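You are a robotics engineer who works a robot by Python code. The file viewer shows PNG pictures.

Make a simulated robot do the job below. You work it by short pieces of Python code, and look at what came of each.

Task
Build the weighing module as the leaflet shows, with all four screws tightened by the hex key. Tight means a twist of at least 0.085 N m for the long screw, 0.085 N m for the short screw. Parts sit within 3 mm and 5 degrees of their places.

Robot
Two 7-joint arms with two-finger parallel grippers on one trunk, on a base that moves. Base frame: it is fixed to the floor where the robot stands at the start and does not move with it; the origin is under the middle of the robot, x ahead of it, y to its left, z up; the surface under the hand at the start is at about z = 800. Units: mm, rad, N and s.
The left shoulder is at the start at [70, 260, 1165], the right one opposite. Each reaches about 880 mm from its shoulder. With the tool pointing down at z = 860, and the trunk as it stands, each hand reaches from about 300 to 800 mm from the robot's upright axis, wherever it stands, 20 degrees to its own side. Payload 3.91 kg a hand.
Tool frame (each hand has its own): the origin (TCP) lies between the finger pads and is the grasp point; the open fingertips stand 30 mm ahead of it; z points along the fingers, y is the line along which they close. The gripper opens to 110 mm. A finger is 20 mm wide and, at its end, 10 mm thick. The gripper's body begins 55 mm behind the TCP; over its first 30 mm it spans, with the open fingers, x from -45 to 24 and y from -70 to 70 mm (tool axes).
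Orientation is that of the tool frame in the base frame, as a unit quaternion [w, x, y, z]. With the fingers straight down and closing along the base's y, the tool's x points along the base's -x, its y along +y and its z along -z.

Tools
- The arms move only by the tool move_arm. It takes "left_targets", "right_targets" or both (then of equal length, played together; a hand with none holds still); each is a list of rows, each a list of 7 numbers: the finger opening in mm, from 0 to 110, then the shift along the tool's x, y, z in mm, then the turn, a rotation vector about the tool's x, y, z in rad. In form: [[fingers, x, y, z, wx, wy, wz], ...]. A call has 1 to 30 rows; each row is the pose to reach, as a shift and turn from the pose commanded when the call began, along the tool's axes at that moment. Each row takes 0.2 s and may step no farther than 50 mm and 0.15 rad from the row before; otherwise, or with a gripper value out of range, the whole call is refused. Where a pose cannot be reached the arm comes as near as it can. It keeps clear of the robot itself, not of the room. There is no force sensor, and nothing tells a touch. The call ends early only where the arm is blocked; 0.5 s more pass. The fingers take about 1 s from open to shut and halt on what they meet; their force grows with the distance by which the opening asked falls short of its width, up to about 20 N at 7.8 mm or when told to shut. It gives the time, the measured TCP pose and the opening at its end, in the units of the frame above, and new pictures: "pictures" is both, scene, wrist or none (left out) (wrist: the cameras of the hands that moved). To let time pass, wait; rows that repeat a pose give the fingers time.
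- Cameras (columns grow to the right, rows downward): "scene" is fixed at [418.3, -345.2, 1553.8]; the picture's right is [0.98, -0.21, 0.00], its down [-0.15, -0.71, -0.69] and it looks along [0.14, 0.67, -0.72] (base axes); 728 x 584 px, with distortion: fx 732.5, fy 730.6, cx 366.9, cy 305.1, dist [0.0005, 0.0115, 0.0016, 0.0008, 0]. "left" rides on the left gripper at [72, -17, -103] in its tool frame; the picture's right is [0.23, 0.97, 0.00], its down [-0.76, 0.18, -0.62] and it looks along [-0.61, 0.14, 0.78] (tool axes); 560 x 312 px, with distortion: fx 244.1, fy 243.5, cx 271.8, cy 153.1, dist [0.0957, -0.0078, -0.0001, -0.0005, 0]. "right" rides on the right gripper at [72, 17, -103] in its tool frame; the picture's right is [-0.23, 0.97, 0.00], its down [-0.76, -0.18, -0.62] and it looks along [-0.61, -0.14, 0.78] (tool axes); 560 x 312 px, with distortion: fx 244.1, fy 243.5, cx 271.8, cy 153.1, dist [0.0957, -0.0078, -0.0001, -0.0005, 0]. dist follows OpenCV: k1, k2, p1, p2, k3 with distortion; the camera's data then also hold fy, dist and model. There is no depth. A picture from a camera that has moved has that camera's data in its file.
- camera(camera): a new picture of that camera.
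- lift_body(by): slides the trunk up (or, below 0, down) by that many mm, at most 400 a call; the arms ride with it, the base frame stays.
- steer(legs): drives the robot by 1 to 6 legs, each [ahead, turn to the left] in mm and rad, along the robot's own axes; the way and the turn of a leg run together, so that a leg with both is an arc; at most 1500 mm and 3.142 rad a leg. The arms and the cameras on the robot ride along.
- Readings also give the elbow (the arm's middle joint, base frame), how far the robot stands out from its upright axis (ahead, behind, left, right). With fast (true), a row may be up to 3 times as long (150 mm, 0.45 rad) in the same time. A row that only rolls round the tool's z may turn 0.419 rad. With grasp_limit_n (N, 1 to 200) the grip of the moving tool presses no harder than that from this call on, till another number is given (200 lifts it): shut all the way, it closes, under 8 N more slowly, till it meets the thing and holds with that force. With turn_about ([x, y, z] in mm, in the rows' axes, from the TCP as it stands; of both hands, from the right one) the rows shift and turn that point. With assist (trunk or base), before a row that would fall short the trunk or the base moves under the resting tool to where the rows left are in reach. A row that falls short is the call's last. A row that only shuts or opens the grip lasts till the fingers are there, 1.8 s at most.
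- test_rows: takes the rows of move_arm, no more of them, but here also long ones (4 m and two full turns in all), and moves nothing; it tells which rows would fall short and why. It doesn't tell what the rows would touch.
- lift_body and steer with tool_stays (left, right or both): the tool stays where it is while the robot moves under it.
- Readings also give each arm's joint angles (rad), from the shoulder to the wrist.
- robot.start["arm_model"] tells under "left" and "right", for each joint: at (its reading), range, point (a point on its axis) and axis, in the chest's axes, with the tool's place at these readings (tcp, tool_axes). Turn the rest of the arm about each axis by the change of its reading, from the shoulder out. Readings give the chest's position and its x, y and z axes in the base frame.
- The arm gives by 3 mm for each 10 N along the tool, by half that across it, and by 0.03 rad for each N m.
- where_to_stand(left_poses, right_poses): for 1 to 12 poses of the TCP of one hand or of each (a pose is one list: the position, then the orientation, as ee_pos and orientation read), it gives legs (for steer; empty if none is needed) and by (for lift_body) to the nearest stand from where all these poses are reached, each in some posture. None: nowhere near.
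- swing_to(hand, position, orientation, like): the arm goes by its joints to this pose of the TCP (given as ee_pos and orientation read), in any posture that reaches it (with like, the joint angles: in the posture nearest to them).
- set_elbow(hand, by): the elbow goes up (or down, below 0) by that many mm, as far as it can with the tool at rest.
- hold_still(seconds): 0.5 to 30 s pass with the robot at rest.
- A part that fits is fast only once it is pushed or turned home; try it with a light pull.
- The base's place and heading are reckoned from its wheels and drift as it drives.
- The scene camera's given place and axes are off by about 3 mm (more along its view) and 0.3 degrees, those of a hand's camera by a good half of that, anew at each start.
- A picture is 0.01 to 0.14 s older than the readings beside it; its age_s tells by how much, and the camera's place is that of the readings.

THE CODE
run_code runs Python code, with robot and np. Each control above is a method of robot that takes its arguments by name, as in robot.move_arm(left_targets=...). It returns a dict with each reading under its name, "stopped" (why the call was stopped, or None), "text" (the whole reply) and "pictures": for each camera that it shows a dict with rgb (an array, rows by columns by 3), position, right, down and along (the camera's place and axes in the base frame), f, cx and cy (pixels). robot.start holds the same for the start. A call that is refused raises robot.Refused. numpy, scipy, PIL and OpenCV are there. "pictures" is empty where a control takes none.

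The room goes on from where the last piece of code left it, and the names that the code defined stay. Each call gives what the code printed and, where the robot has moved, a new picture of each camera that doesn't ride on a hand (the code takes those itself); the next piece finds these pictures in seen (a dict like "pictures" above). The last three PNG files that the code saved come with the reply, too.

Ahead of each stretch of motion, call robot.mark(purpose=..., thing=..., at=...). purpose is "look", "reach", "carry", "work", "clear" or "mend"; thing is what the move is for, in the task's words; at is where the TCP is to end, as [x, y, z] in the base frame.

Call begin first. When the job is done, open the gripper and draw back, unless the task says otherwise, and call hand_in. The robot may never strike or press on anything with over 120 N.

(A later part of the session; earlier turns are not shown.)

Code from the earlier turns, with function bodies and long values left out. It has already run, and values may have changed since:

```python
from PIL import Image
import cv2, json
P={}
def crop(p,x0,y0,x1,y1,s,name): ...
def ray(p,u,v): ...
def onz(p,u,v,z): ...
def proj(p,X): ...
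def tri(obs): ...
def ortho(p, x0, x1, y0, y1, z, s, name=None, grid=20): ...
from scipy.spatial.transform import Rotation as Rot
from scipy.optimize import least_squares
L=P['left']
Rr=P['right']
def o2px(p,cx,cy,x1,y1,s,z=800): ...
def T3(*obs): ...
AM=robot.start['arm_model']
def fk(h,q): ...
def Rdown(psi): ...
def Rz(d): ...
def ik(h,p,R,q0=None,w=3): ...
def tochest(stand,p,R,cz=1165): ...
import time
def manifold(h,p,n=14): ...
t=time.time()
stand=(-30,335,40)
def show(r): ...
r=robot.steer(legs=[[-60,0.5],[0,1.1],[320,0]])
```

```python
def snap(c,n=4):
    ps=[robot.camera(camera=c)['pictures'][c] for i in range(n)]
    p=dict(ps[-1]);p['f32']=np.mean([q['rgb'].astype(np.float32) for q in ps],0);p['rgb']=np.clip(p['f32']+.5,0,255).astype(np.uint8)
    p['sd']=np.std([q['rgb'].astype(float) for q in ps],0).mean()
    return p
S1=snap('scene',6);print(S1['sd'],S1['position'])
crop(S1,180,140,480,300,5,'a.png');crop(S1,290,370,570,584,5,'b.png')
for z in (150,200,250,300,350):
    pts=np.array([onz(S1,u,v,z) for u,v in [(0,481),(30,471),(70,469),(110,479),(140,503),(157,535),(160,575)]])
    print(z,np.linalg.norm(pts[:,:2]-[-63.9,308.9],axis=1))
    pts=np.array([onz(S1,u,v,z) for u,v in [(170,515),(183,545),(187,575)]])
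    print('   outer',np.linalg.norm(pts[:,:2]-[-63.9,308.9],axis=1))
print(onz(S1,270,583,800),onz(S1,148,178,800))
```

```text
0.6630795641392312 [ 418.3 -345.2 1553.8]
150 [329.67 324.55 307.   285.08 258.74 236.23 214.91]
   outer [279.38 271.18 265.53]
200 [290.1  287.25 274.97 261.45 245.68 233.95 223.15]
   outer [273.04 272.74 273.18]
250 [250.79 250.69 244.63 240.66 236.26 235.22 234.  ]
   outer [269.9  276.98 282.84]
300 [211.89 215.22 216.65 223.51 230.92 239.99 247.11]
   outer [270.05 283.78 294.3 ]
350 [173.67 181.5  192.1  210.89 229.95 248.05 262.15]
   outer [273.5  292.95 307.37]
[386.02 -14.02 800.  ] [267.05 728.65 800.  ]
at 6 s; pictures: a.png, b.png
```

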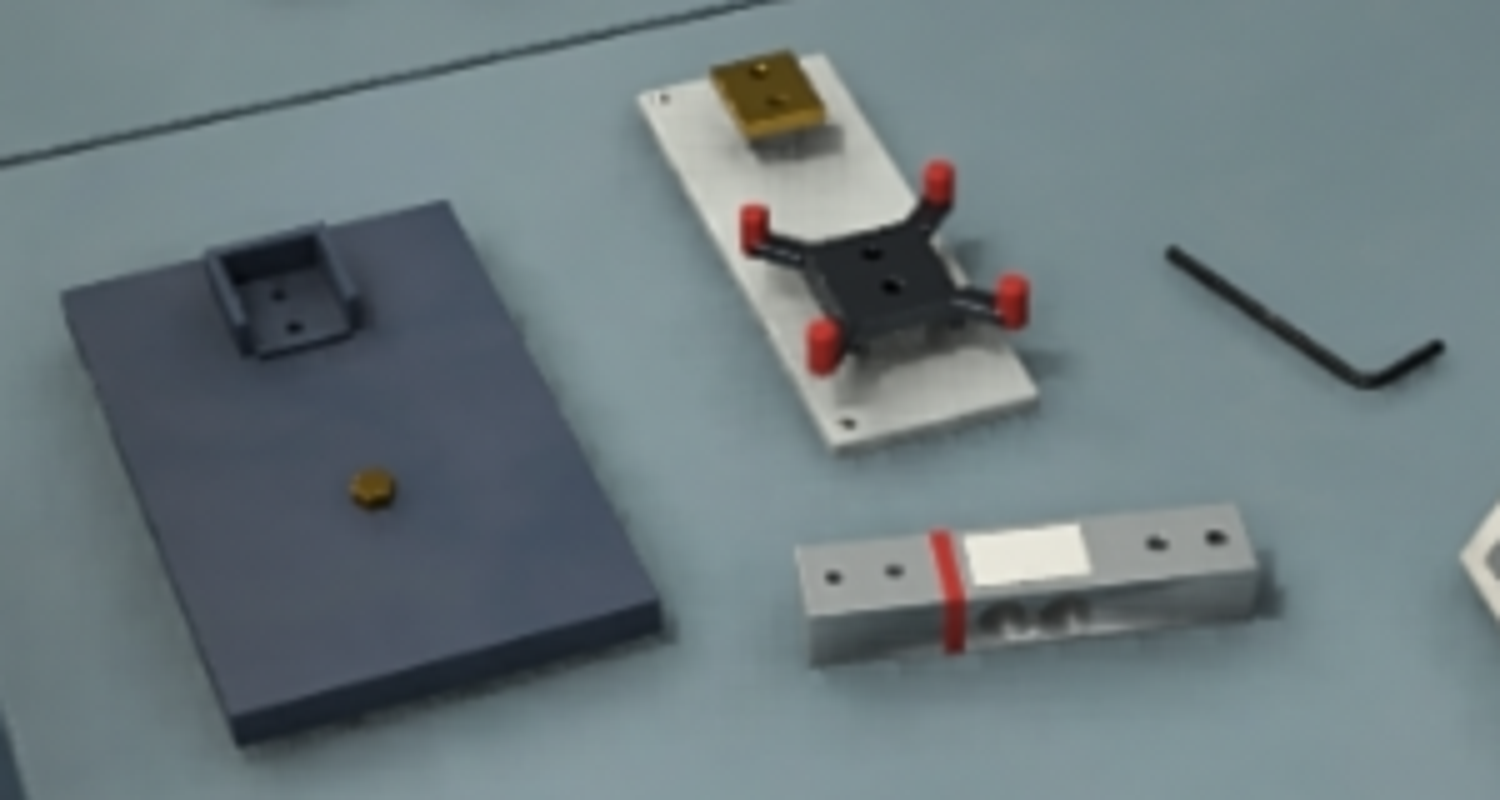

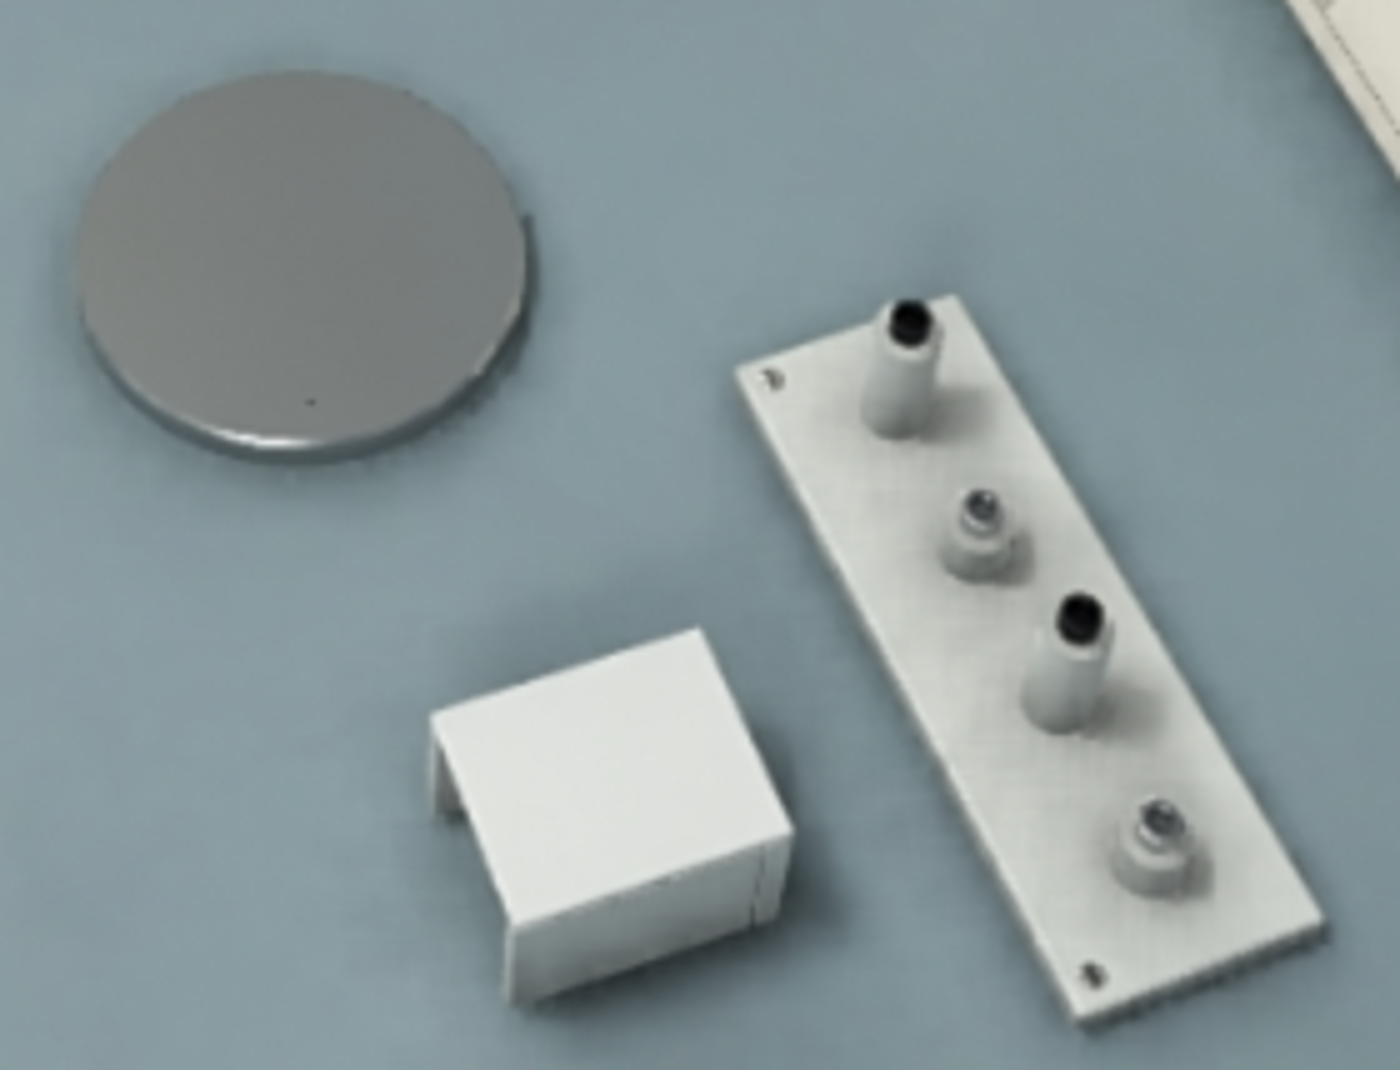

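```python
from scipy.optimize import minimize
def margin(h,pc,zdir=(0,0,-1),q0=None):
    m=AM[h];lo,hi=np.array(m['range']).T
    q0=np.array([1.9,0,-2.1,1.3,-.9,.5]) if q0 is None else q0
    def con(v):
        a,b,_=fk(h,np.r_[v[:6],0]);return np.r_[(a-pc)/300,(b[:,2]-zdir)[:2]]
    r=minimize(lambda v:-v[6],np.r_[q0,0],constraints=[{'type':'eq','fun':con},{'type':'ineq','fun':lambda v:np.r_[v[:6]-lo[:6]-v[6],hi[:6]-v[:6]-v[6]]}],method='SLSQP',options={'maxiter':60})
    a,b,pts=fk(h,np.r_[r.x[:6],0])
    return (r.x[6] if np.abs(con(r.x)).max()<2e-3 else -9),r.x[:6],np.degrees(np.arctan2(-b[1,0],-b[0,0]))%360
poses=[('right','key',(720,578,832)),('right','spacer',(595,685,845)),('right','spacerUp',(595,685,920)),('right','spider',(610,570,845)),('right','cell',(640,435,840)),('right','pocket',(415,610,850)),('right','pocketUp',(415,610,940)),('right','rack',(655,10,870)),('right','pan',(505,163,835)),('right','cover',(545,0,850)),('left','pocket',(415,610,930)),('left','short',(432,500,930)),('left','up',(415,560,1020))]
print([p[1] for p in poses])
for hd in (25,32,40):
    d=87/np.cos(np.radians(hd-9));st=(-64+d*np.cos(np.radians(hd)),309+d*np.sin(np.radians(hd)),hd)
    for cz in (1015,1090,1165):
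        o=[margin(h,tochest(st,p,np.eye(3),cz)[0]) for h,n,p in poses]
        print(np.round(st),cz,np.array([x[0] for x in o]))
```

```text
['key', 'spacer', 'spacerUp', 'spider', 'cell', 'pocket', 'pocketUp', 'rack', 'pan', 'cover', 'pocket', 'short', 'up']
[ 18. 347.  25.] 1015 [-0.48 -0.34 -0.37  0.27  0.35  0.21  0.21  0.01 -1.74 -0.18  0.49  0.32  0.43]
[ 18. 347.  25.] 1090 [-0.53 -0.37 -0.34  0.29  0.38  0.2   0.21  0.11 -1.76 -0.07  0.48  0.31  0.45]
[ 18. 347.  25.] 1165 [-9.   -0.58 -0.37  0.28  0.4   0.19  0.21  0.24  0.22  0.14  0.47  0.29  0.44]
[ 16. 359.  32.] 1015 [-0.13  0.06 -0.1   0.35  0.33  0.37  0.38 -0.2   0.    0.34  0.38  0.16  0.29]
[ 16. 359.  32.] 1090 [-0.06  0.11  0.06  0.38  0.36  0.36  0.38 -0.11  0.04  0.35  0.38  0.15  0.31]
[ 16. 359.  32.] 1165 [-0.13  0.07  0.11  0.4   0.4   0.35  0.36  0.09  0.14  0.42  0.37  0.14  0.3 ]
[ 14. 374.  40.] 1015 [ 0.24  0.31  0.24  0.34  0.28  0.49  0.49  0.4  -0.01 -3.36  0.2  -0.04  0.09]
[ 14. 374.  40.] 1090 [ 0.3   0.35  0.31  0.37  0.33  0.47  0.49  0.51 -3.53 -4.87  0.2  -0.05  0.11]
[ 14. 374.  40.] 1165 [ 0.35  0.37  0.35  0.4   0.38  0.45  0.47  0.63 -9.    0.44  0.19 -0.06  0.11]
at 6 s; pictures: none, as the robot has not moved
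```

```python
def margin2(h,pc,sign):
    best=(-9,None,None)
    for q0 in ([1.9,0,-2.1,1.3,-.9,.5],[1.7,-.2,-2.1,.6,-1.0,1.1],[2.2,.6,-2.2,2.0,-.7,.1],[1.9,.2,-2.1,1.7,-1,.2]):
        q0=np.array(q0)
        if sign>0: q0[2]*=-1;q0[4]*=-1
        o=margin(h,pc,q0=q0)
        if o[0]>best[0] and o[1][2]*sign>0: best=o
    return best
print([p[1] for p in poses])
t=time.time()
for st in [(15,365,35),(14,372,38),(14,374,40),(0,365,40),(-10,355,40)]:
    for cz in (1110,1165):
        o=[margin2(h,tochest(st,p,np.eye(3),cz)[0],-1) for h,n,p in poses]
        o2=[margin2(h,tochest(st,p,np.eye(3),cz)[0],1) for h,n,p in poses[-3:]]
        print(np.round(st),cz,np.array([x[0] for x in o]),np.array([x[0] for x in o2]))
for (h,n,p),x in zip(poses+poses[-3:],o+o2): print(h,n,x[1],None if x[2] is None else (x[2]+40)%360)
print(time.time()-t)
```

```text
['key', 'spacer', 'spacerUp', 'spider', 'cell', 'pocket', 'pocketUp', 'rack', 'pan', 'cover', 'pocket', 'short', 'up']
[ 15 365  35] 1110 [0.23 0.25 0.24 0.38 0.36 0.42 0.44 0.55 0.03 0.37 0.31 0.07 0.24] [-0.44 -0.59 -0.46]
[ 15 365  35] 1165 [0.17 0.24 0.25 0.4  0.39 0.41 0.43 0.62 0.11 0.42 0.31 0.07 0.23] [-0.45 -0.61 -0.5 ]
[ 14 372  38] 1110 [ 0.3   0.34  0.31  0.38  0.35  0.47  0.49  0.55  0.04  0.38  0.24 -0.01  0.16] [-0.47 -0.61 -0.48]
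[ 14 372  38] 1165 [ 0.33  0.36  0.34  0.4   0.39  0.45  0.48  0.63  0.09  0.43  0.24 -0.01  0.16] [-0.48 -0.64 -0.53]
[ 14 374  40] 1110 [ 0.31  0.35  0.32  0.38  0.34  0.47  0.49  0.54  0.03  0.38  0.2  -0.05  0.12] [-0.49 -0.63 -0.5 ]
[ 14 374  40] 1165 [ 0.35  0.37  0.35  0.4   0.38  0.45  0.47  0.63  0.08  0.44  0.19 -0.06  0.11] [-0.5  -0.65 -0.54]
[  0 365  40] 1110 [ 0.28  0.33  0.29  0.37  0.34  0.46  0.48  0.55  0.07  0.41  0.19 -0.07  0.1 ] [-0.46 -0.6  -0.47]
[  0 365  40] 1165 [ 0.31  0.35  0.32  0.4   0.38  0.45  0.47  0.64  0.12  0.46  0.18 -0.07  0.1 ] [-0.48 -0.62 -0.52]
[-10 355  40] 1110 [ 0.16  0.3   0.25  0.37  0.34  0.45  0.47  0.55 -0.08  0.42  0.18 -0.07  0.09] [-0.44 -0.57 -0.45]
[-10 355  40] 1165 [ 0.1   0.32  0.29  0.39  0.38  0.45  0.46  0.64  0.14  0.47  0.18 -0.07  0.1 ] [-0.45 -0.59 -0.49]
right key [ 1.54  0.08 -2.46  0.4  -1.09  0.79] 160.58090451708506
right spacer [ 1.62 -0.06 -2.25  0.67 -1.15  0.55] 177.72881048984385
right spacerUp [ 1.78 -0.04 -2.28  0.79 -1.18  0.64] 180.42694563249287
right spider [ 1.73  0.34 -2.17  1.31 -1.07  0.28] 187.3003537269695
right cell [ 1.77  0.69 -2.18  1.59 -1.08  0.15] 181.25118369649414
right pocket [ 1.8   0.12 -2.12  1.76 -1.02  0.13] 222.61591111611514
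right pocketUp [ 2.01  0.13 -2.11  1.83 -1.01  0.31] 225.7620626675005
right rack [-0.1   1.93 -0.61  1.69 -0.83  0.27] 137.4302119871425
right pan [ 2.1   1.53 -2.42  2.36 -1.32 -0.21] 175.5863054539219
right cover [ 0.79  1.93 -1.35  2.04 -0.99  0.  ] 138.10610685306202
left pocket [ 1.82 -0.22 -1.85  1.37 -1.29  0.31] 218.4424556774039
left short [ 1.73 -0.48 -1.68  1.13 -1.47  0.2 ] 218.06032018561436
left up [ 2.   -0.31 -1.74  1.33 -1.37  0.47] 215.46219530919268
left pocket [ 2.32 -0.85  3.02  1.48  0.77  0.53] 158.44289982845908
left short [ 2.41 -0.99  3.16  1.33  0.83  0.59] 142.4725949030063
left up [ 2.56 -0.89  3.06  1.42  1.04  0.63] 145.1420820398407
11.881743669509888
at 6 s; pictures: none, as the robot has not moved
```

```python
r=robot.steer(legs=[[0,-0.972],[94,0]])
show(r);st=r
```

```text
stopped None
time 10.8
left_ee_pos [56.0, 993.3, 1112.4]
left_orientation [0.001, -0.294, 0.956, 0.001]
left_gripper_width 110.1
left_joint angles [-0.187, 2.292, 0.216, 1.97, -1.227, 0.63, 2.234]
right_ee_pos [362.6, 653.8, 1151.1]
right_orientation [0.001, -0.294, 0.956, 0.0]
right_gripper_width 109.9
right_joint angles [2.423, -0.134, -1.95, 1.52, -1.091, 0.867, -3.005]
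robot x, y, heading [13.8, 361.4, 0.594]
chest position [12.3, 361.1, 1165.3]
stands out [500.0, 284.0, 623.0, 324.0]
at 11 s; pictures: scene
```

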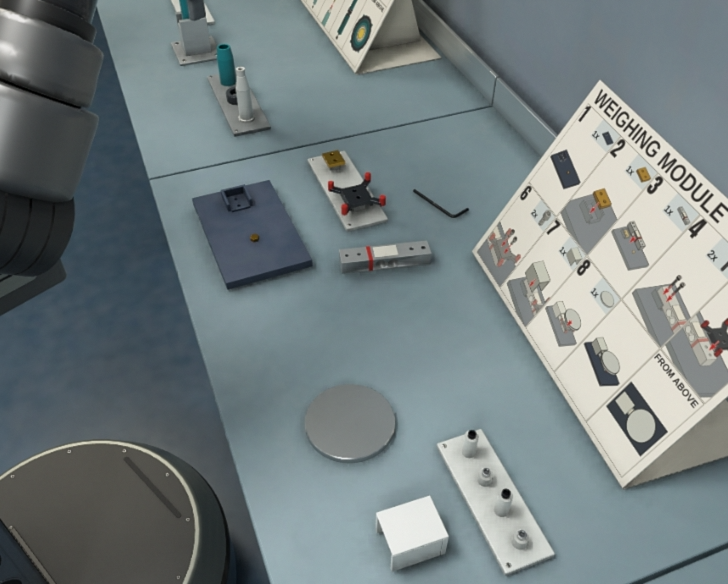

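```python
from scipy.interpolate import PchipInterpolator
def Rq(q): return Rot.from_quat([q[1],q[2],q[3],q[0]]).as_matrix()
def qR(R):
    x=Rot.from_matrix(R).as_quat();return [float(x[3]),float(x[0]),float(x[1]),float(x[2])]
def meas(h,r=None):
    r=st if r is None else r
    return np.array(r[h+'_ee_pos'],float),Rq(r[h+'_orientation'])
def psi_of(R): return np.degrees(np.arctan2(-R[1,0],-R[0,0]))
CMD={h:meas(h) for h in('left','right')};GR={'left':110.,'right':110.}
def plan(h,wps,v=42,w=0.14,n=None,ease=True):
    # wps: list of (p,R,g); smooth path through them
    p0,R0=CMD[h];W=[(p0,R0,GR[h])]+[(np.array(p,float),R,g) for p,R,g in wps]
    seg=[max(np.linalg.norm(b[0]-a[0])/v,Rot.from_matrix(a[1].T@b[1]).magnitude()/w,abs(b[2]-a[2])/25,1e-3) for a,b in zip(W[:-1],W[1:])]
    s=np.r_[0,np.cumsum(seg)]
    pi=PchipInterpolator(s,np.array([x[0] for x in W]));gi=np.array([x[2] for x in W])
    def at(t):
        i=min(np.searchsorted(s,t,side='right')-1,len(seg)-1);f=(t-s[i])/seg[i]
        return pi(t),W[i][1]@Rot.from_rotvec(f*Rot.from_matrix(W[i][1].T@W[i+1][1]).as_rotvec()).as_matrix(),float(np.interp(t,s,gi))
    N=n or max(1,int(np.ceil(s[-1]+(1 if ease and s[-1]>1 else 0))))
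    while True:
        wt=np.ones(N)
        if ease and N>2: wt[0]=.55;wt[-1]=.45
        out=[at(t) for t in np.cumsum(wt)/wt.sum()*s[-1]*(1-1e-12)]
        A=[W[0]]+out
        if n or all(np.linalg.norm(b[0]-a[0])<49 and Rot.from_matrix(a[1].T@b[1]).magnitude()<.148 for a,b in zip(A[:-1],A[1:])): return out
        N+=1
def rows(h,poses):
    p0,R0=CMD[h]
    return [[float(g)]+[float(x) for x in np.r_[R0.T@(p-p0),Rot.from_matrix(R0.T@R).as_rotvec()]] for p,R,g in poses]
def rep(h):
    p,R=meas(h);e=Rot.from_matrix(R@CMD[h][1].T).as_rotvec()
    print(h,'p',p,'psi %.1f'%psi_of(R),'z',np.round(R[:,2]*1000,0),'g',st[h+'_gripper_width'],'| err',p-CMD[h][0],'mrad',np.round(e*1000,1),'| q',np.array(st[h+'_joint angles']))
def run(left=None,right=None,quiet=False,**kw):
    global st
    a={}
    if left: a['left_targets']=rows('left',left)
    if right: a['right_targets']=rows('right',right)
    st=robot.move_arm(**a,**kw)
    for h,ps in(('left',left),('right',right)):
        if ps:
            CMD[h]=(ps[-1][0].copy(),ps[-1][1].copy());GR[h]=ps[-1][2]
            if not quiet: rep(h)
    if st['stopped']: print('STOPPED',st['stopped'],st['text'])
    return st
def test(h,poses):
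    r=robot.test_rows(**{h+'_targets':rows(h,poses)});print(r['text'])
PIC={}
def look(h,name,n=4,s=3,save=True):
    p=snap(h,n);p['tcp']=meas(h);p['hand']=h;p['g']=st[h+'_gripper_width'];PIC[name]=p
    if save: Image.fromarray(p['rgb']).resize((560*s,312*s),Image.BICUBIC).save(name+'.png')
    return p
def rel(p):
    t,R=p['tcp'];return R.T@(p['position']-t),R.T@np.array([p['right'],p['down'],p['along']]).T
r=robot.camera(camera='right');print(r.keys());print(r['text'])
p=look('right','r1');print(rel(p))
P['right']['tcp']=meas('right',robot.start);P['left']['tcp']=meas('left',robot.start);print(rel(P['right']),rel(P['left']))
test('right',plan('right',[((470,690,1020),Rdown(-25),80),((590,690,900),Rdown(-82),55),((590,690,850),Rdown(-82),55)]))
```

```text
dict_keys(['stopped', 'text', 'taken', 'pictures'])
taken
(array([  70.53,   15.59, -103.94]), array([[-0.23, -0.76, -0.61],
       [ 0.97, -0.18, -0.14],
       [ 0.  , -0.62,  0.78]]))
(array([  73.2,   17.7, -103.5]), array([[-0.23, -0.76, -0.61],
       [ 0.97, -0.18, -0.14],
       [ 0.  , -0.62,  0.78]])) (array([  73.9,  -16.6, -102.9]), array([[ 0.23, -0.76, -0.61],
       [ 0.97,  0.18,  0.14],
       [-0.  , -0.62,  0.78]]))
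every row is in reach
at 11 s; pictures: scene, r1.png
```

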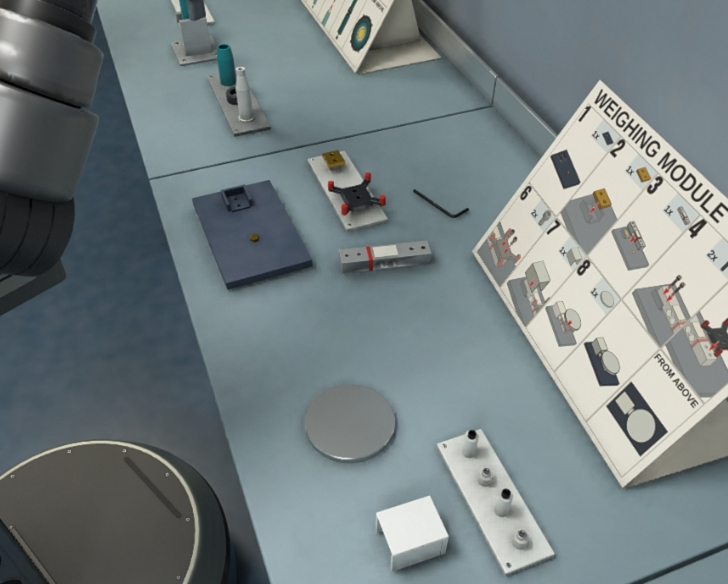

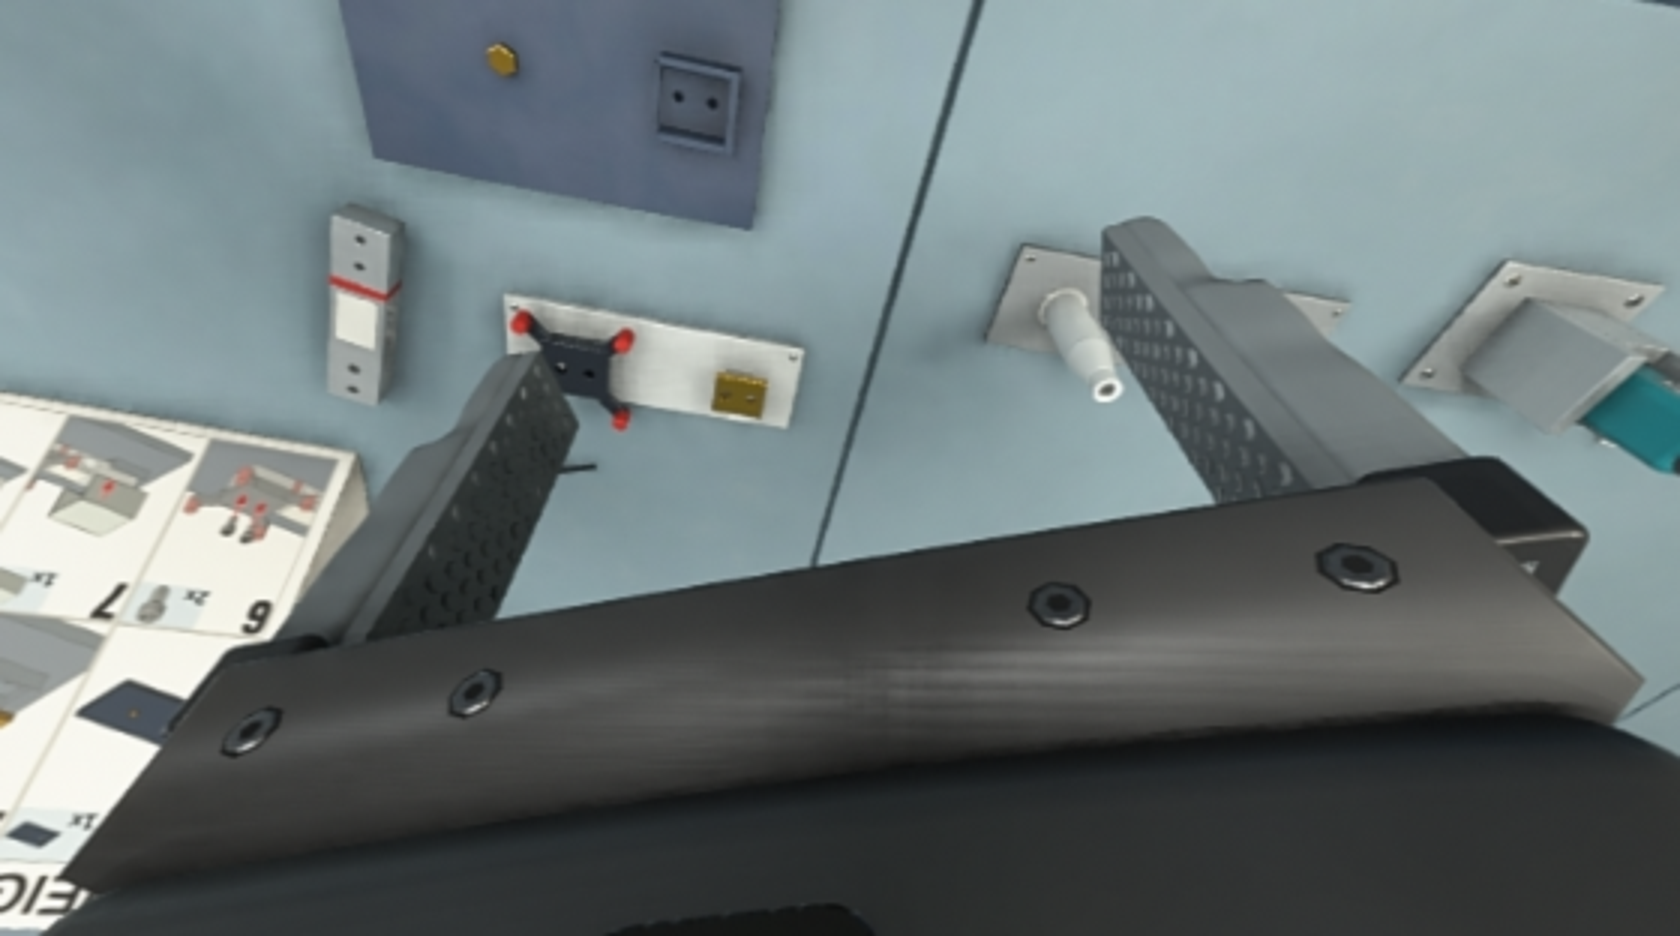

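```python
np.set_printoptions(precision=4,suppress=True,linewidth=160)
l1=look('left','l1',save=False)
for p in (P['right'],PIC['r1'],P['left'],l1):
    print(p['position'],p['right'],p['down'],p['along'],p['tcp'][0]);print('   ',rel(p)[0],Rot.from_matrix(rel(p)[1]).as_rotvec())
for a,b in ((P['left'],P['right']),(l1,PIC['r1'])):
    Rb=np.array([b['right'],b['down'],b['along']]).T;Ra=np.array([a['right'],a['down'],a['along']]).T
    print(np.linalg.norm(a['position']-b['position']),np.linalg.norm(a['tcp'][0]-b['tcp'][0]),Rb.T@(a['position']-b['position']),Rot.from_matrix(Rb.T@Ra).as_rotvec())
for i in range(3):
    q=robot.camera(camera='right')['pictures']['right'];print(q['position'],q['along'])
np.set_printoptions(precision=2,suppress=True,linewidth=160)
Image.fromarray(l1['rgb']).resize((1120,624)).save('a.png')
```

```text
[ 381.8   62.9 1255. ] [ 0.2286  0.9735 -0.002 ] [ 0.7606 -0.1773  0.6246] [ 0.6077 -0.1444 -0.781 ] [ 455.    45.2 1151.5]
    [  73.2   17.7 -103.5] [-0.4774 -0.6061  1.7238]
[ 295.3  627.  1254.9] [-0.3598  0.933  -0.0009] [0.7289 0.2816 0.624 ] [ 0.5825  0.2239 -0.7814] [ 362.6  653.8 1151.1]
    [  70.5309   15.5873 -103.9442] [-0.4771 -0.6022  1.723 ]
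[ 318.3  481.3 1215. ] [-0.2271  0.9738  0.001 ] [0.7617 0.1771 0.6232] [ 0.6068  0.1423 -0.782 ] [ 392.2  497.9 1112.1]
    [  73.9  -16.6 -102.9] [-0.568  -0.4495  1.2878]
[   5.4  937.8 1214.9] [-0.7346  0.6785  0.0001] [0.5308 0.5746 0.6228] [ 0.4226  0.4576 -0.7823] [  56.   993.3 1112.4]
    [  72.786   -17.3403 -102.7053] [-0.5642 -0.4489  1.2885]
425.0774164784575 458.73030202941686 [ 392.8763 -147.4644  -67.7659] [ 0.0014  0.2892 -0.3575]
426.8941906374459 459.08768225688647 [ 394.3184 -148.7468  -68.0226] [ 0.0013  0.2857 -0.3568]
[ 295.3  627.  1254.9] [ 0.5825  0.2239 -0.7814]
[ 295.3  627.  1254.9] [ 0.5825  0.2239 -0.7814]
[ 295.3  627.  1254.9] [ 0.5825  0.2239 -0.7814]
at 11 s; pictures: a.png
```

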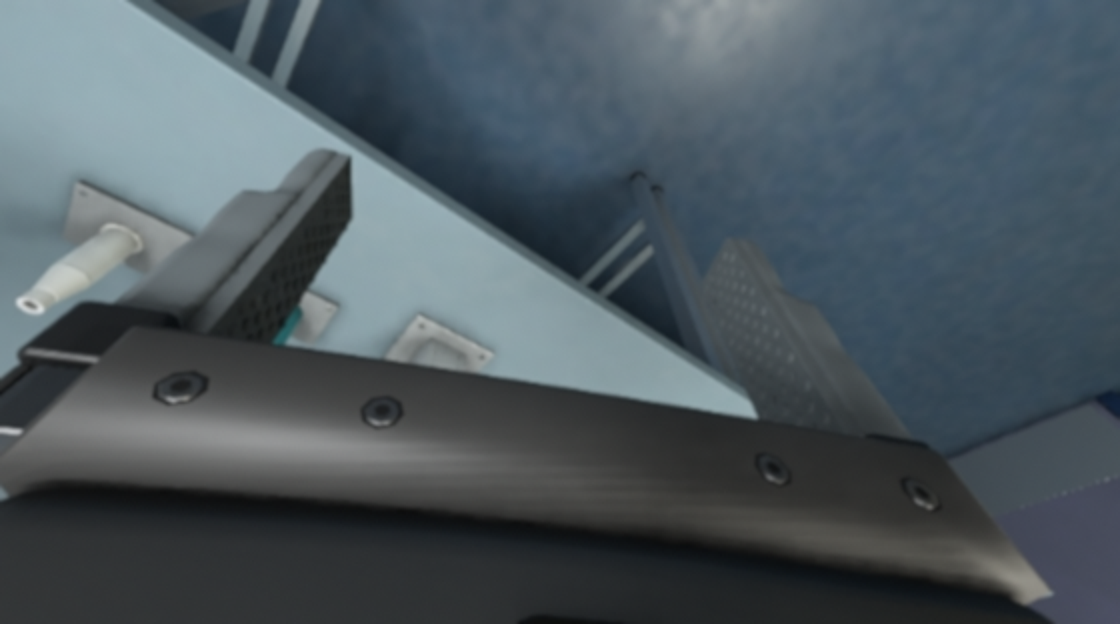

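```python
robot.mark(purpose='reach',thing='spacer',at=[595,688,855])
run(right=plan('right',[((455,665,985),Rdown(-38),90)]))
p=look('right','r2');print(rel(p)[0])
```

```text
right p [456.4 667.2 984.6] psi -38.2 z [   -4.     1. -1000.] g 90.3 | err [ 1.4  2.2 -0.4] mrad [ 1.3  3.8 -3. ] | q [ 2.01 -0.07 -2.02  1.43 -1.15  0.5  -1.94]
[  72.83   15.8  -103.65]
at 14 s; pictures: scene, r2.png
```

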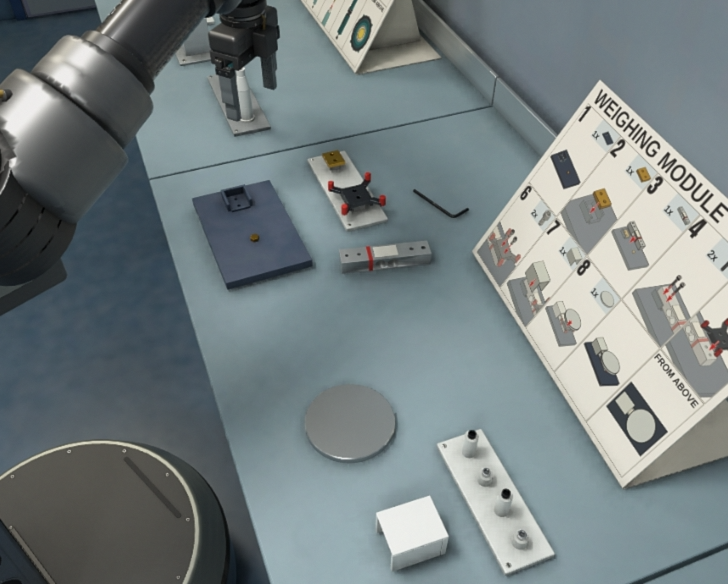

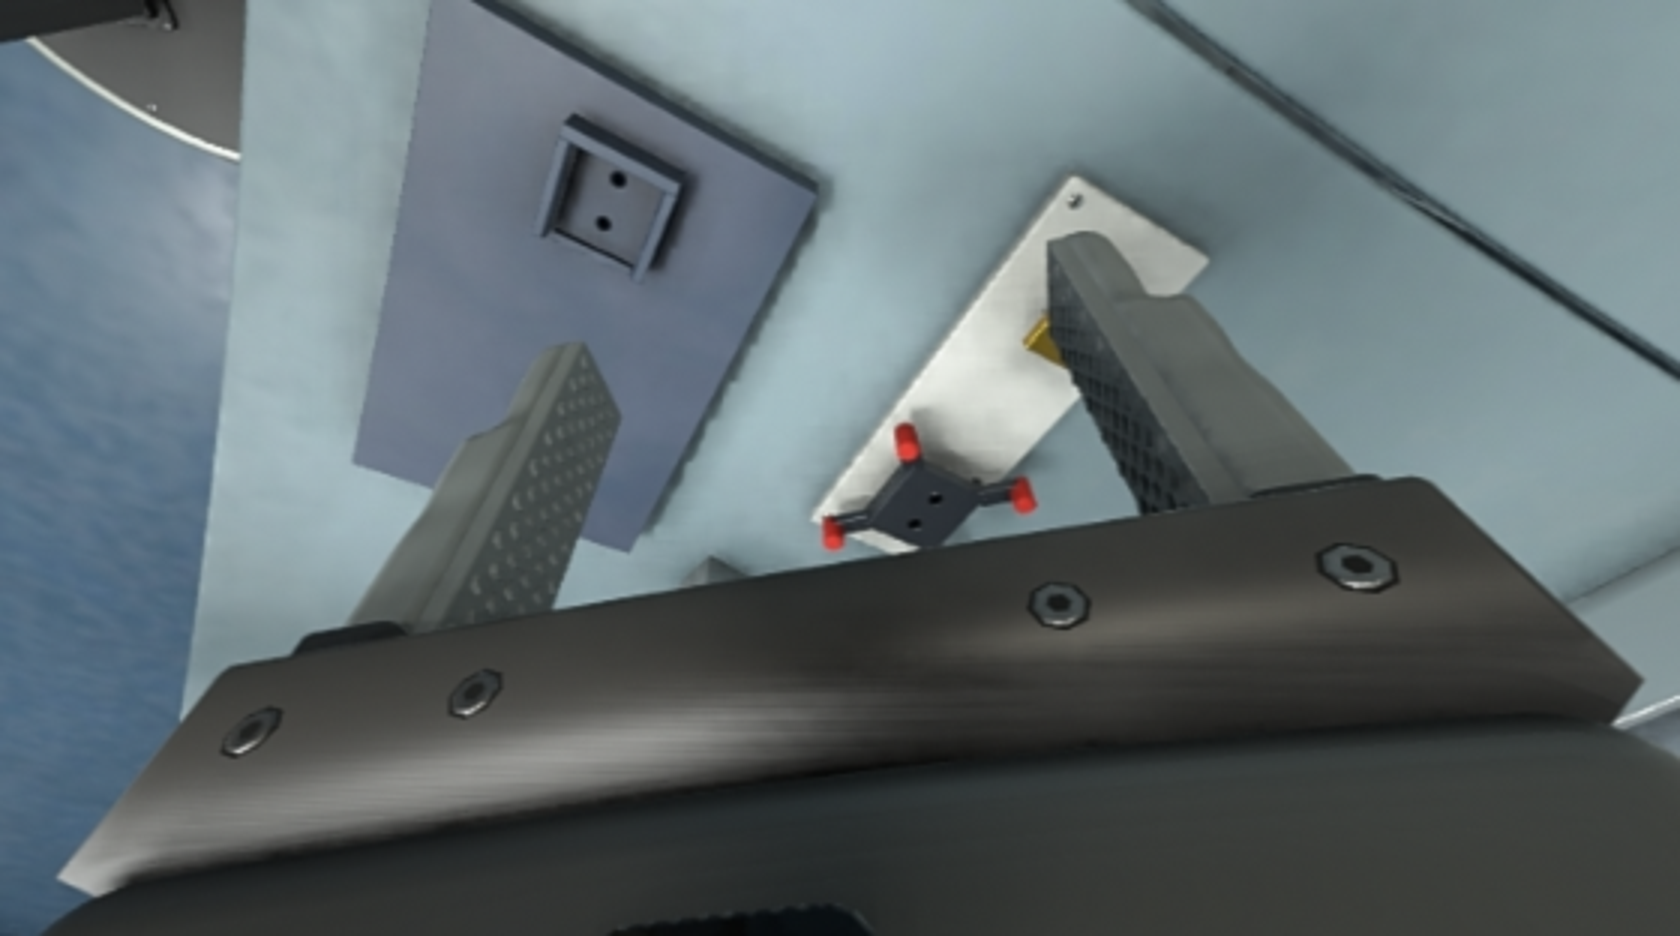

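```python
PIC['s1']=S1;PIC['r0']=P['right'];PIC['l0']=P['left'];P['right']['hand']='right';P['left']['hand']='left'
def gray(p): return (p['f32'] if 'f32' in p else p['rgb'].astype(np.float32)).mean(2)
def blob(p,u,v,r=4,sign=-1,img=None):
    g=gray(p) if img is None else img
    for it in range(5):
        k=4;n=int(np.ceil(r*1.35*k))
        xx,yy=np.meshgrid(np.arange(-n,n+1)/k,np.arange(-n,n+1)/k)
        a=cv2.remap(g,(xx+u).astype(np.float32),(yy+v).astype(np.float32),cv2.INTER_CUBIC)*sign
        d=np.hypot(xx,yy);bg=np.median(a[(d>r)&(d<r*1.35)]);pk=a[d<r].max()
        w=np.clip((a-bg)/(pk-bg)-.3,0,.4)*(d<r)
        u+=(w*xx).sum()/w.sum();v+=(w*yy).sum()/w.sum()
    return np.array([u,v])
def edge(p,a,b,hw=2.5,t0=.15,t1=.85,img=None):
    # sub-pixel edge points near segment a-b
    g=(p['f32'] if 'f32' in p else p['rgb'].astype(np.float32)) if img is None else img
    a=np.array(a,float);b=np.array(b,float);L=np.linalg.norm(b-a);e=(b-a)/L;n=np.array([-e[1],e[0]]);out=[]
    s=np.arange(-hw-.5,hw+.51,.125)
    for t in np.arange(t0*L,t1*L,1.):
        xy=a+e*t+s[:,None]*n
        pr=cv2.remap(g,xy[None,:,0].astype(np.float32),xy[None,:,1].astype(np.float32),cv2.INTER_CUBIC)[0]
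        d=pr[8:]-pr[:-8];d=np.linalg.norm(d,axis=1) if d.ndim>1 else np.abs(d);ss=s[4:-4]
        w=np.clip(d-.6*d.max(),0,None)*(np.abs(ss-ss[d.argmax()])<1.3)
        out.append(a+e*t+n*(w*ss).sum()/max(w.sum(),1e-9))
    return np.array(out)
def up(X,Y,s=3): return np.array([(X+.5)/s-.5,(Y+.5)/s-.5])
OBS={}
def ob(v,n,uv,sig=.25): OBS.setdefault(v,{})[n]=(np.array(uv,float),sig)
def obb(v,n,uv,r=3.5,sign=-1,sig=.2): ob(v,n,blob(PIC[v],*uv,r,sign),sig)
def sc(X,Y,x0=180,y0=140,s=5): return up(X,Y,s)+[x0,y0]
for n,xy in dict(pk1=(279,294),pk2=(294,327),lc1=(1216,537),lc2=(1157,543),lc3=(894,571),lc4=(833,577),sp1=(872,252),sp2=(891,286),tr1=(664,97),tr2=(848,423)).items(): obb('s1',n,sc(*xy),2.8)
for n,xy in dict(plA=(62,294),plB=(447,200),plC=(660,597),plD=(232,716)).items(): ob('s1',n,sc(*xy),.6)
for n,xy in dict(sa1=(760,69),sa2=(776,102),stop=(373,485)).items(): ob('s1',n,sc(*xy),.5)
for n,xy in dict(pk1=(712,103),pk2=(678,97),lc1=(353,389),lc2=(354,369),lc3=(359,266),lc4=(360,240),sp1=(589,373),tr1=(793,357)).items(): obb('r1',n,up(*xy),3)
for n,xy in dict(plB=(751,229),plC=(373,156),stop=(500,59),sa1=(752,397),sa2=(727,394)).items(): ob('r1',n,up(*xy),.5)
for n,xy in dict(pk1=(618,179),pk2=(603,223),sp1=(935,499),sp2=(914,524),tr1=(1075,201)).items(): obb('r2',n,up(*xy),4)
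for n,xy in dict(plB=(817,189),plC=(630,552),plD=(354,462)).items(): ob('r2',n,up(*xy),.5)
for n,(cx,cy) in dict(lc1=(740,245),lc2=(737,283),lc3=(729,451),lc4=(728,488),pk1=(366,802),pk2=(404,795),tr2=(553,462)).items(): obb('l0',n,o2px(L,cx,cy,820,800,2),3,sig=.3)
ob('l0','stop',o2px(L,584,759,820,800,2),.5)
for n,(cx,cy) in dict(lc1=(297,259),lc2=(295,296),lc3=(287,462),lc4=(285,499),rk1=(992,403),rk2=(1307,353)).items(): obb('r0',n,o2px(Rr,cx,cy,820,600,2),2.8)
for n,xy in dict(rk1=(772,378),rk2=(1093,975)).items(): obb('s1',n,sc(*xy,290,370),3.2,sig=.5)
def Rc(p): 
    u,_,vt=np.linalg.svd(np.array([p['right'],p['down'],p['along']]).T);return u@vt
def pj(p,C,R,X):
    c=(np.atleast_2d(X)-C)@R;a=c[:,0]/c[:,2];b=c[:,1]/c[:,2];r2=a*a+b*b;k1,k2,p1,p2,k3=p['dist'];f=1+k1*r2+k2*r2*r2
    return np.stack([p['f']*(a*f+2*p1*a*b+p2*(r2+2*a*a))+p['cx'],p['fy']*(b*f+p1*(r2+2*b*b)+2*p2*a*b)+p['cy']],1)
def rv(R): return Rot.from_matrix(R).as_rotvec()
def ex(w): return Rot.from_rotvec(w).as_matrix()
for k in('r0','l0'): PIC[k]['epoch']=0
EPOCH=1
LEVEL=[['lc1','lc2','lc3','lc4'],['plA','plB','plC','plD','pk1','pk2'],['sp1','sp2'],['sa1','sa2'],['tr1','tr2'],['rk1','rk2']]
PT={};ADJ={};HE={}
def bundle(verbose=True):
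    V=list(OBS);names=sorted({n for v in V for n in OBS[v] if sum(n in OBS[w] for w in V)>1})
    X0=np.array([PT[n] if n in PT else tri([(PIC[v],*OBS[v][n][0]) for v in V if n in OBS[v]])[0] for n in names]);ix={n:i for i,n in enumerate(names)}
    # nominal camera-in-tool = mean over pictures
    NOM={}
    for h in('left','right'):
        rs=[(p['tcp'][1].T@(p['position']-p['tcp'][0]),p['tcp'][1].T@Rc(p)) for p in PIC.values() if p.get('hand')==h]
        NOM[h]=(np.mean([r[0] for r in rs],0),Rot.from_matrix([r[1] for r in rs]).mean().as_matrix())
    eps=sorted({PIC[v].get('epoch',1) for v in V if 'hand' in PIC[v]}-{EPOCH})
    nv=len(V);o1=6*nv;o2=o1+12;o3=o2+3*len(eps)
    pre=[(PIC[v],Rc(PIC[v]),[n for n in OBS[v] if n in ix]) for v in V]
    pre=[(p,R,np.array([ix[n] for n in ns],int),np.array([OBS[v][n][0] for n in ns]).reshape(-1,2),np.array([OBS[v][n][1] for n in ns])) for (p,R,ns),v in zip(pre,V)]
    def f(x,full=False):
        X=X0+x[o3:].reshape(-1,3);res=[];info={}
        for i,(p,R0,ii,uv,sg) in enumerate(pre):
            d=x[6*i:6*i+6];C=p['position']+d[:3];R=ex(d[3:]/300)@R0
            e=pj(p,C,R,X[ii])-uv;z=e/sg[:,None];z=z/(1+(z/3)**2)**.25;res.append(z.ravel());info[V[i]]=(C,R,e)
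            if 'hand' in p:
                h=p['hand'];he=x[o1:o1+6] if h=='left' else x[o1+6:o2]
                Rn=R@ex(he[3:]/300).T;Rt=Rn@NOM[h][1].T;Cn=C-Rt@he[:3];T=Cn-Rt@NOM[h][0]
                info[V[i]]+=(T,Rt)
                ep=p.get('epoch',1)
                if ep!=EPOCH:
                    g=x[o2+3*eps.index(ep):][:3];G=ex([0,0,g[2]/300]);c0=np.array([0,360,0]);Rn=G@Rn;Rt=G@Rt;Cn=G@(Cn-c0)+c0+[g[0],g[1],0];T=G@(T-c0)+c0+[g[0],g[1],0]
                res+=[(Cn-p['position'])/[.8,.8,.5],rv(Rn@R0.T)/.0015,(T-p['tcp'][0])/[.8,.8,.5],rv(Rt@p['tcp'][1].T)/.002]
            else: res.append(d/[15,15,5,3,3,6])
        res.append(x[o1:o2]/np.tile([1.5,1.5,1.5,.9,.9,.9],2));res.append(x[o2:o3]/15)
        for g in LEVEL:
            z=np.array([X[ix[n],2] for n in g if n in ix])
            if len(z)>1: res.append((z-z.mean())/.15)
        res+=extra(x[o1:o2],NOM,X,ix)
        return (X,info) if full else np.concatenate(res)
    r=least_squares(f,np.zeros(o3+3*len(names)),method='lm',max_nfev=4000)
    X,info=f(r.x,True)
    for n in names: PT[n]=X[ix[n]]
    for h,he in(('left',r.x[o1:o1+6]),('right',r.x[o1+6:o2])): HE[h]=(NOM[h][0]+he[:3],NOM[h][1]@ex(he[3:]/300))
    for v in V:
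        C,R,e=info[v][:3];q=dict(PIC[v]);q.update(position=C,right=R[:,0],down=R[:,1],along=R[:,2]);ADJ[v]=q
        if len(info[v])>3: q['tcp']=info[v][3:]
        if verbose and len(e): print(v,'dC',C-PIC[v]['position'],'mrad',rv(R@Rc(PIC[v]).T)*1e3,'rms %.2f'%np.sqrt((e**2).mean()),'worst',[n for n in OBS[v] if n in ix][np.abs(e).max(1).argmax()],'%.2f'%np.abs(e).max())
    print('cost',2*r.cost,'dof',len(r.fun)-len(r.x),'he',r.x[o1:o2],'HE right',HE['right'][0],'ep',r.x[o2:o3])
def extra(he,NOM,X,ix): return []
bundle()
for n in PT: print(n,PT[n])
```

```text
s1 dC [ 6.83 12.93  2.68] mrad [-11.41  -7.16  10.79] rms 0.33 worst tr1 1.02
r1 dC [-0.24  1.67  0.25] mrad [-0.19  0.52  1.61] rms 0.35 worst tr1 1.30
r2 dC [ 2.26 -0.61  0.38] mrad [-0.78  1.    0.69] rms 0.25 worst plB 0.73
l0 dC [-2.24  0.01 -0.67] mrad [-0.12  1.23 12.34] rms 0.16 worst tr2 0.53
r0 dC [4.17 1.16 0.35] mrad [ 0.48  1.44 14.47] rms 0.05 worst rk1 0.10
cost 82.8059018171376 dof 93 he [-0.43  0.18  0.55  0.17  0.11  0.07 -1.53  0.86 -0.32  0.19  0.18 -0.38] HE right [  70.66   17.23 -104.02] ep [ 1.48  3.91 -3.74]
lc1 [672.94 437.36 822.94]
lc2 [655.12 438.07 822.95]
lc3 [576.75 441.24 822.89]
lc4 [558.72 441.88 822.89]
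pk1 [410.   612.44 817.09]
pk2 [413.55 594.61 817.03]
plB [467.47 653.96 817.01]
plC [508.1  447.69 817.06]
plD [381.54 423.55 817.06]
rk1 [614.04 106.91 814.17]
rk2 [640.69 -45.85 814.2 ]
sa1 [578.73 690.03 826.29]
sa2 [581.5  672.15 826.28]
sp1 [597.09 581.31 829.45]
sp2 [599.88 563.85 829.46]
stop [430.39 507.72 823.19]
tr1 [547.26 709.16 810.26]
tr2 [578.39 524.23 810.14]
at 14 s; pictures: none, as the robot has not moved
```

```python
run(right=plan('right',[((579,680,895),Rdown(-81),55)]))
p=look('right','r3');print(rel(p)[0])
crop(p,200,40,360,170,9,'a.png')
```

```text
right p [580.9 681.7 895.4] psi -81.1 z [   -1.    -2. -1000.] g 55.1 | err [1.9 1.7 0.4] mrad [-1.5  1.3 -1.4] | q [ 1.74 -0.15 -2.2   0.81 -1.18  0.57 -1.68]
[  71.06   16.38 -103.72]
at 16 s; pictures: scene, r3.png, a.png
```

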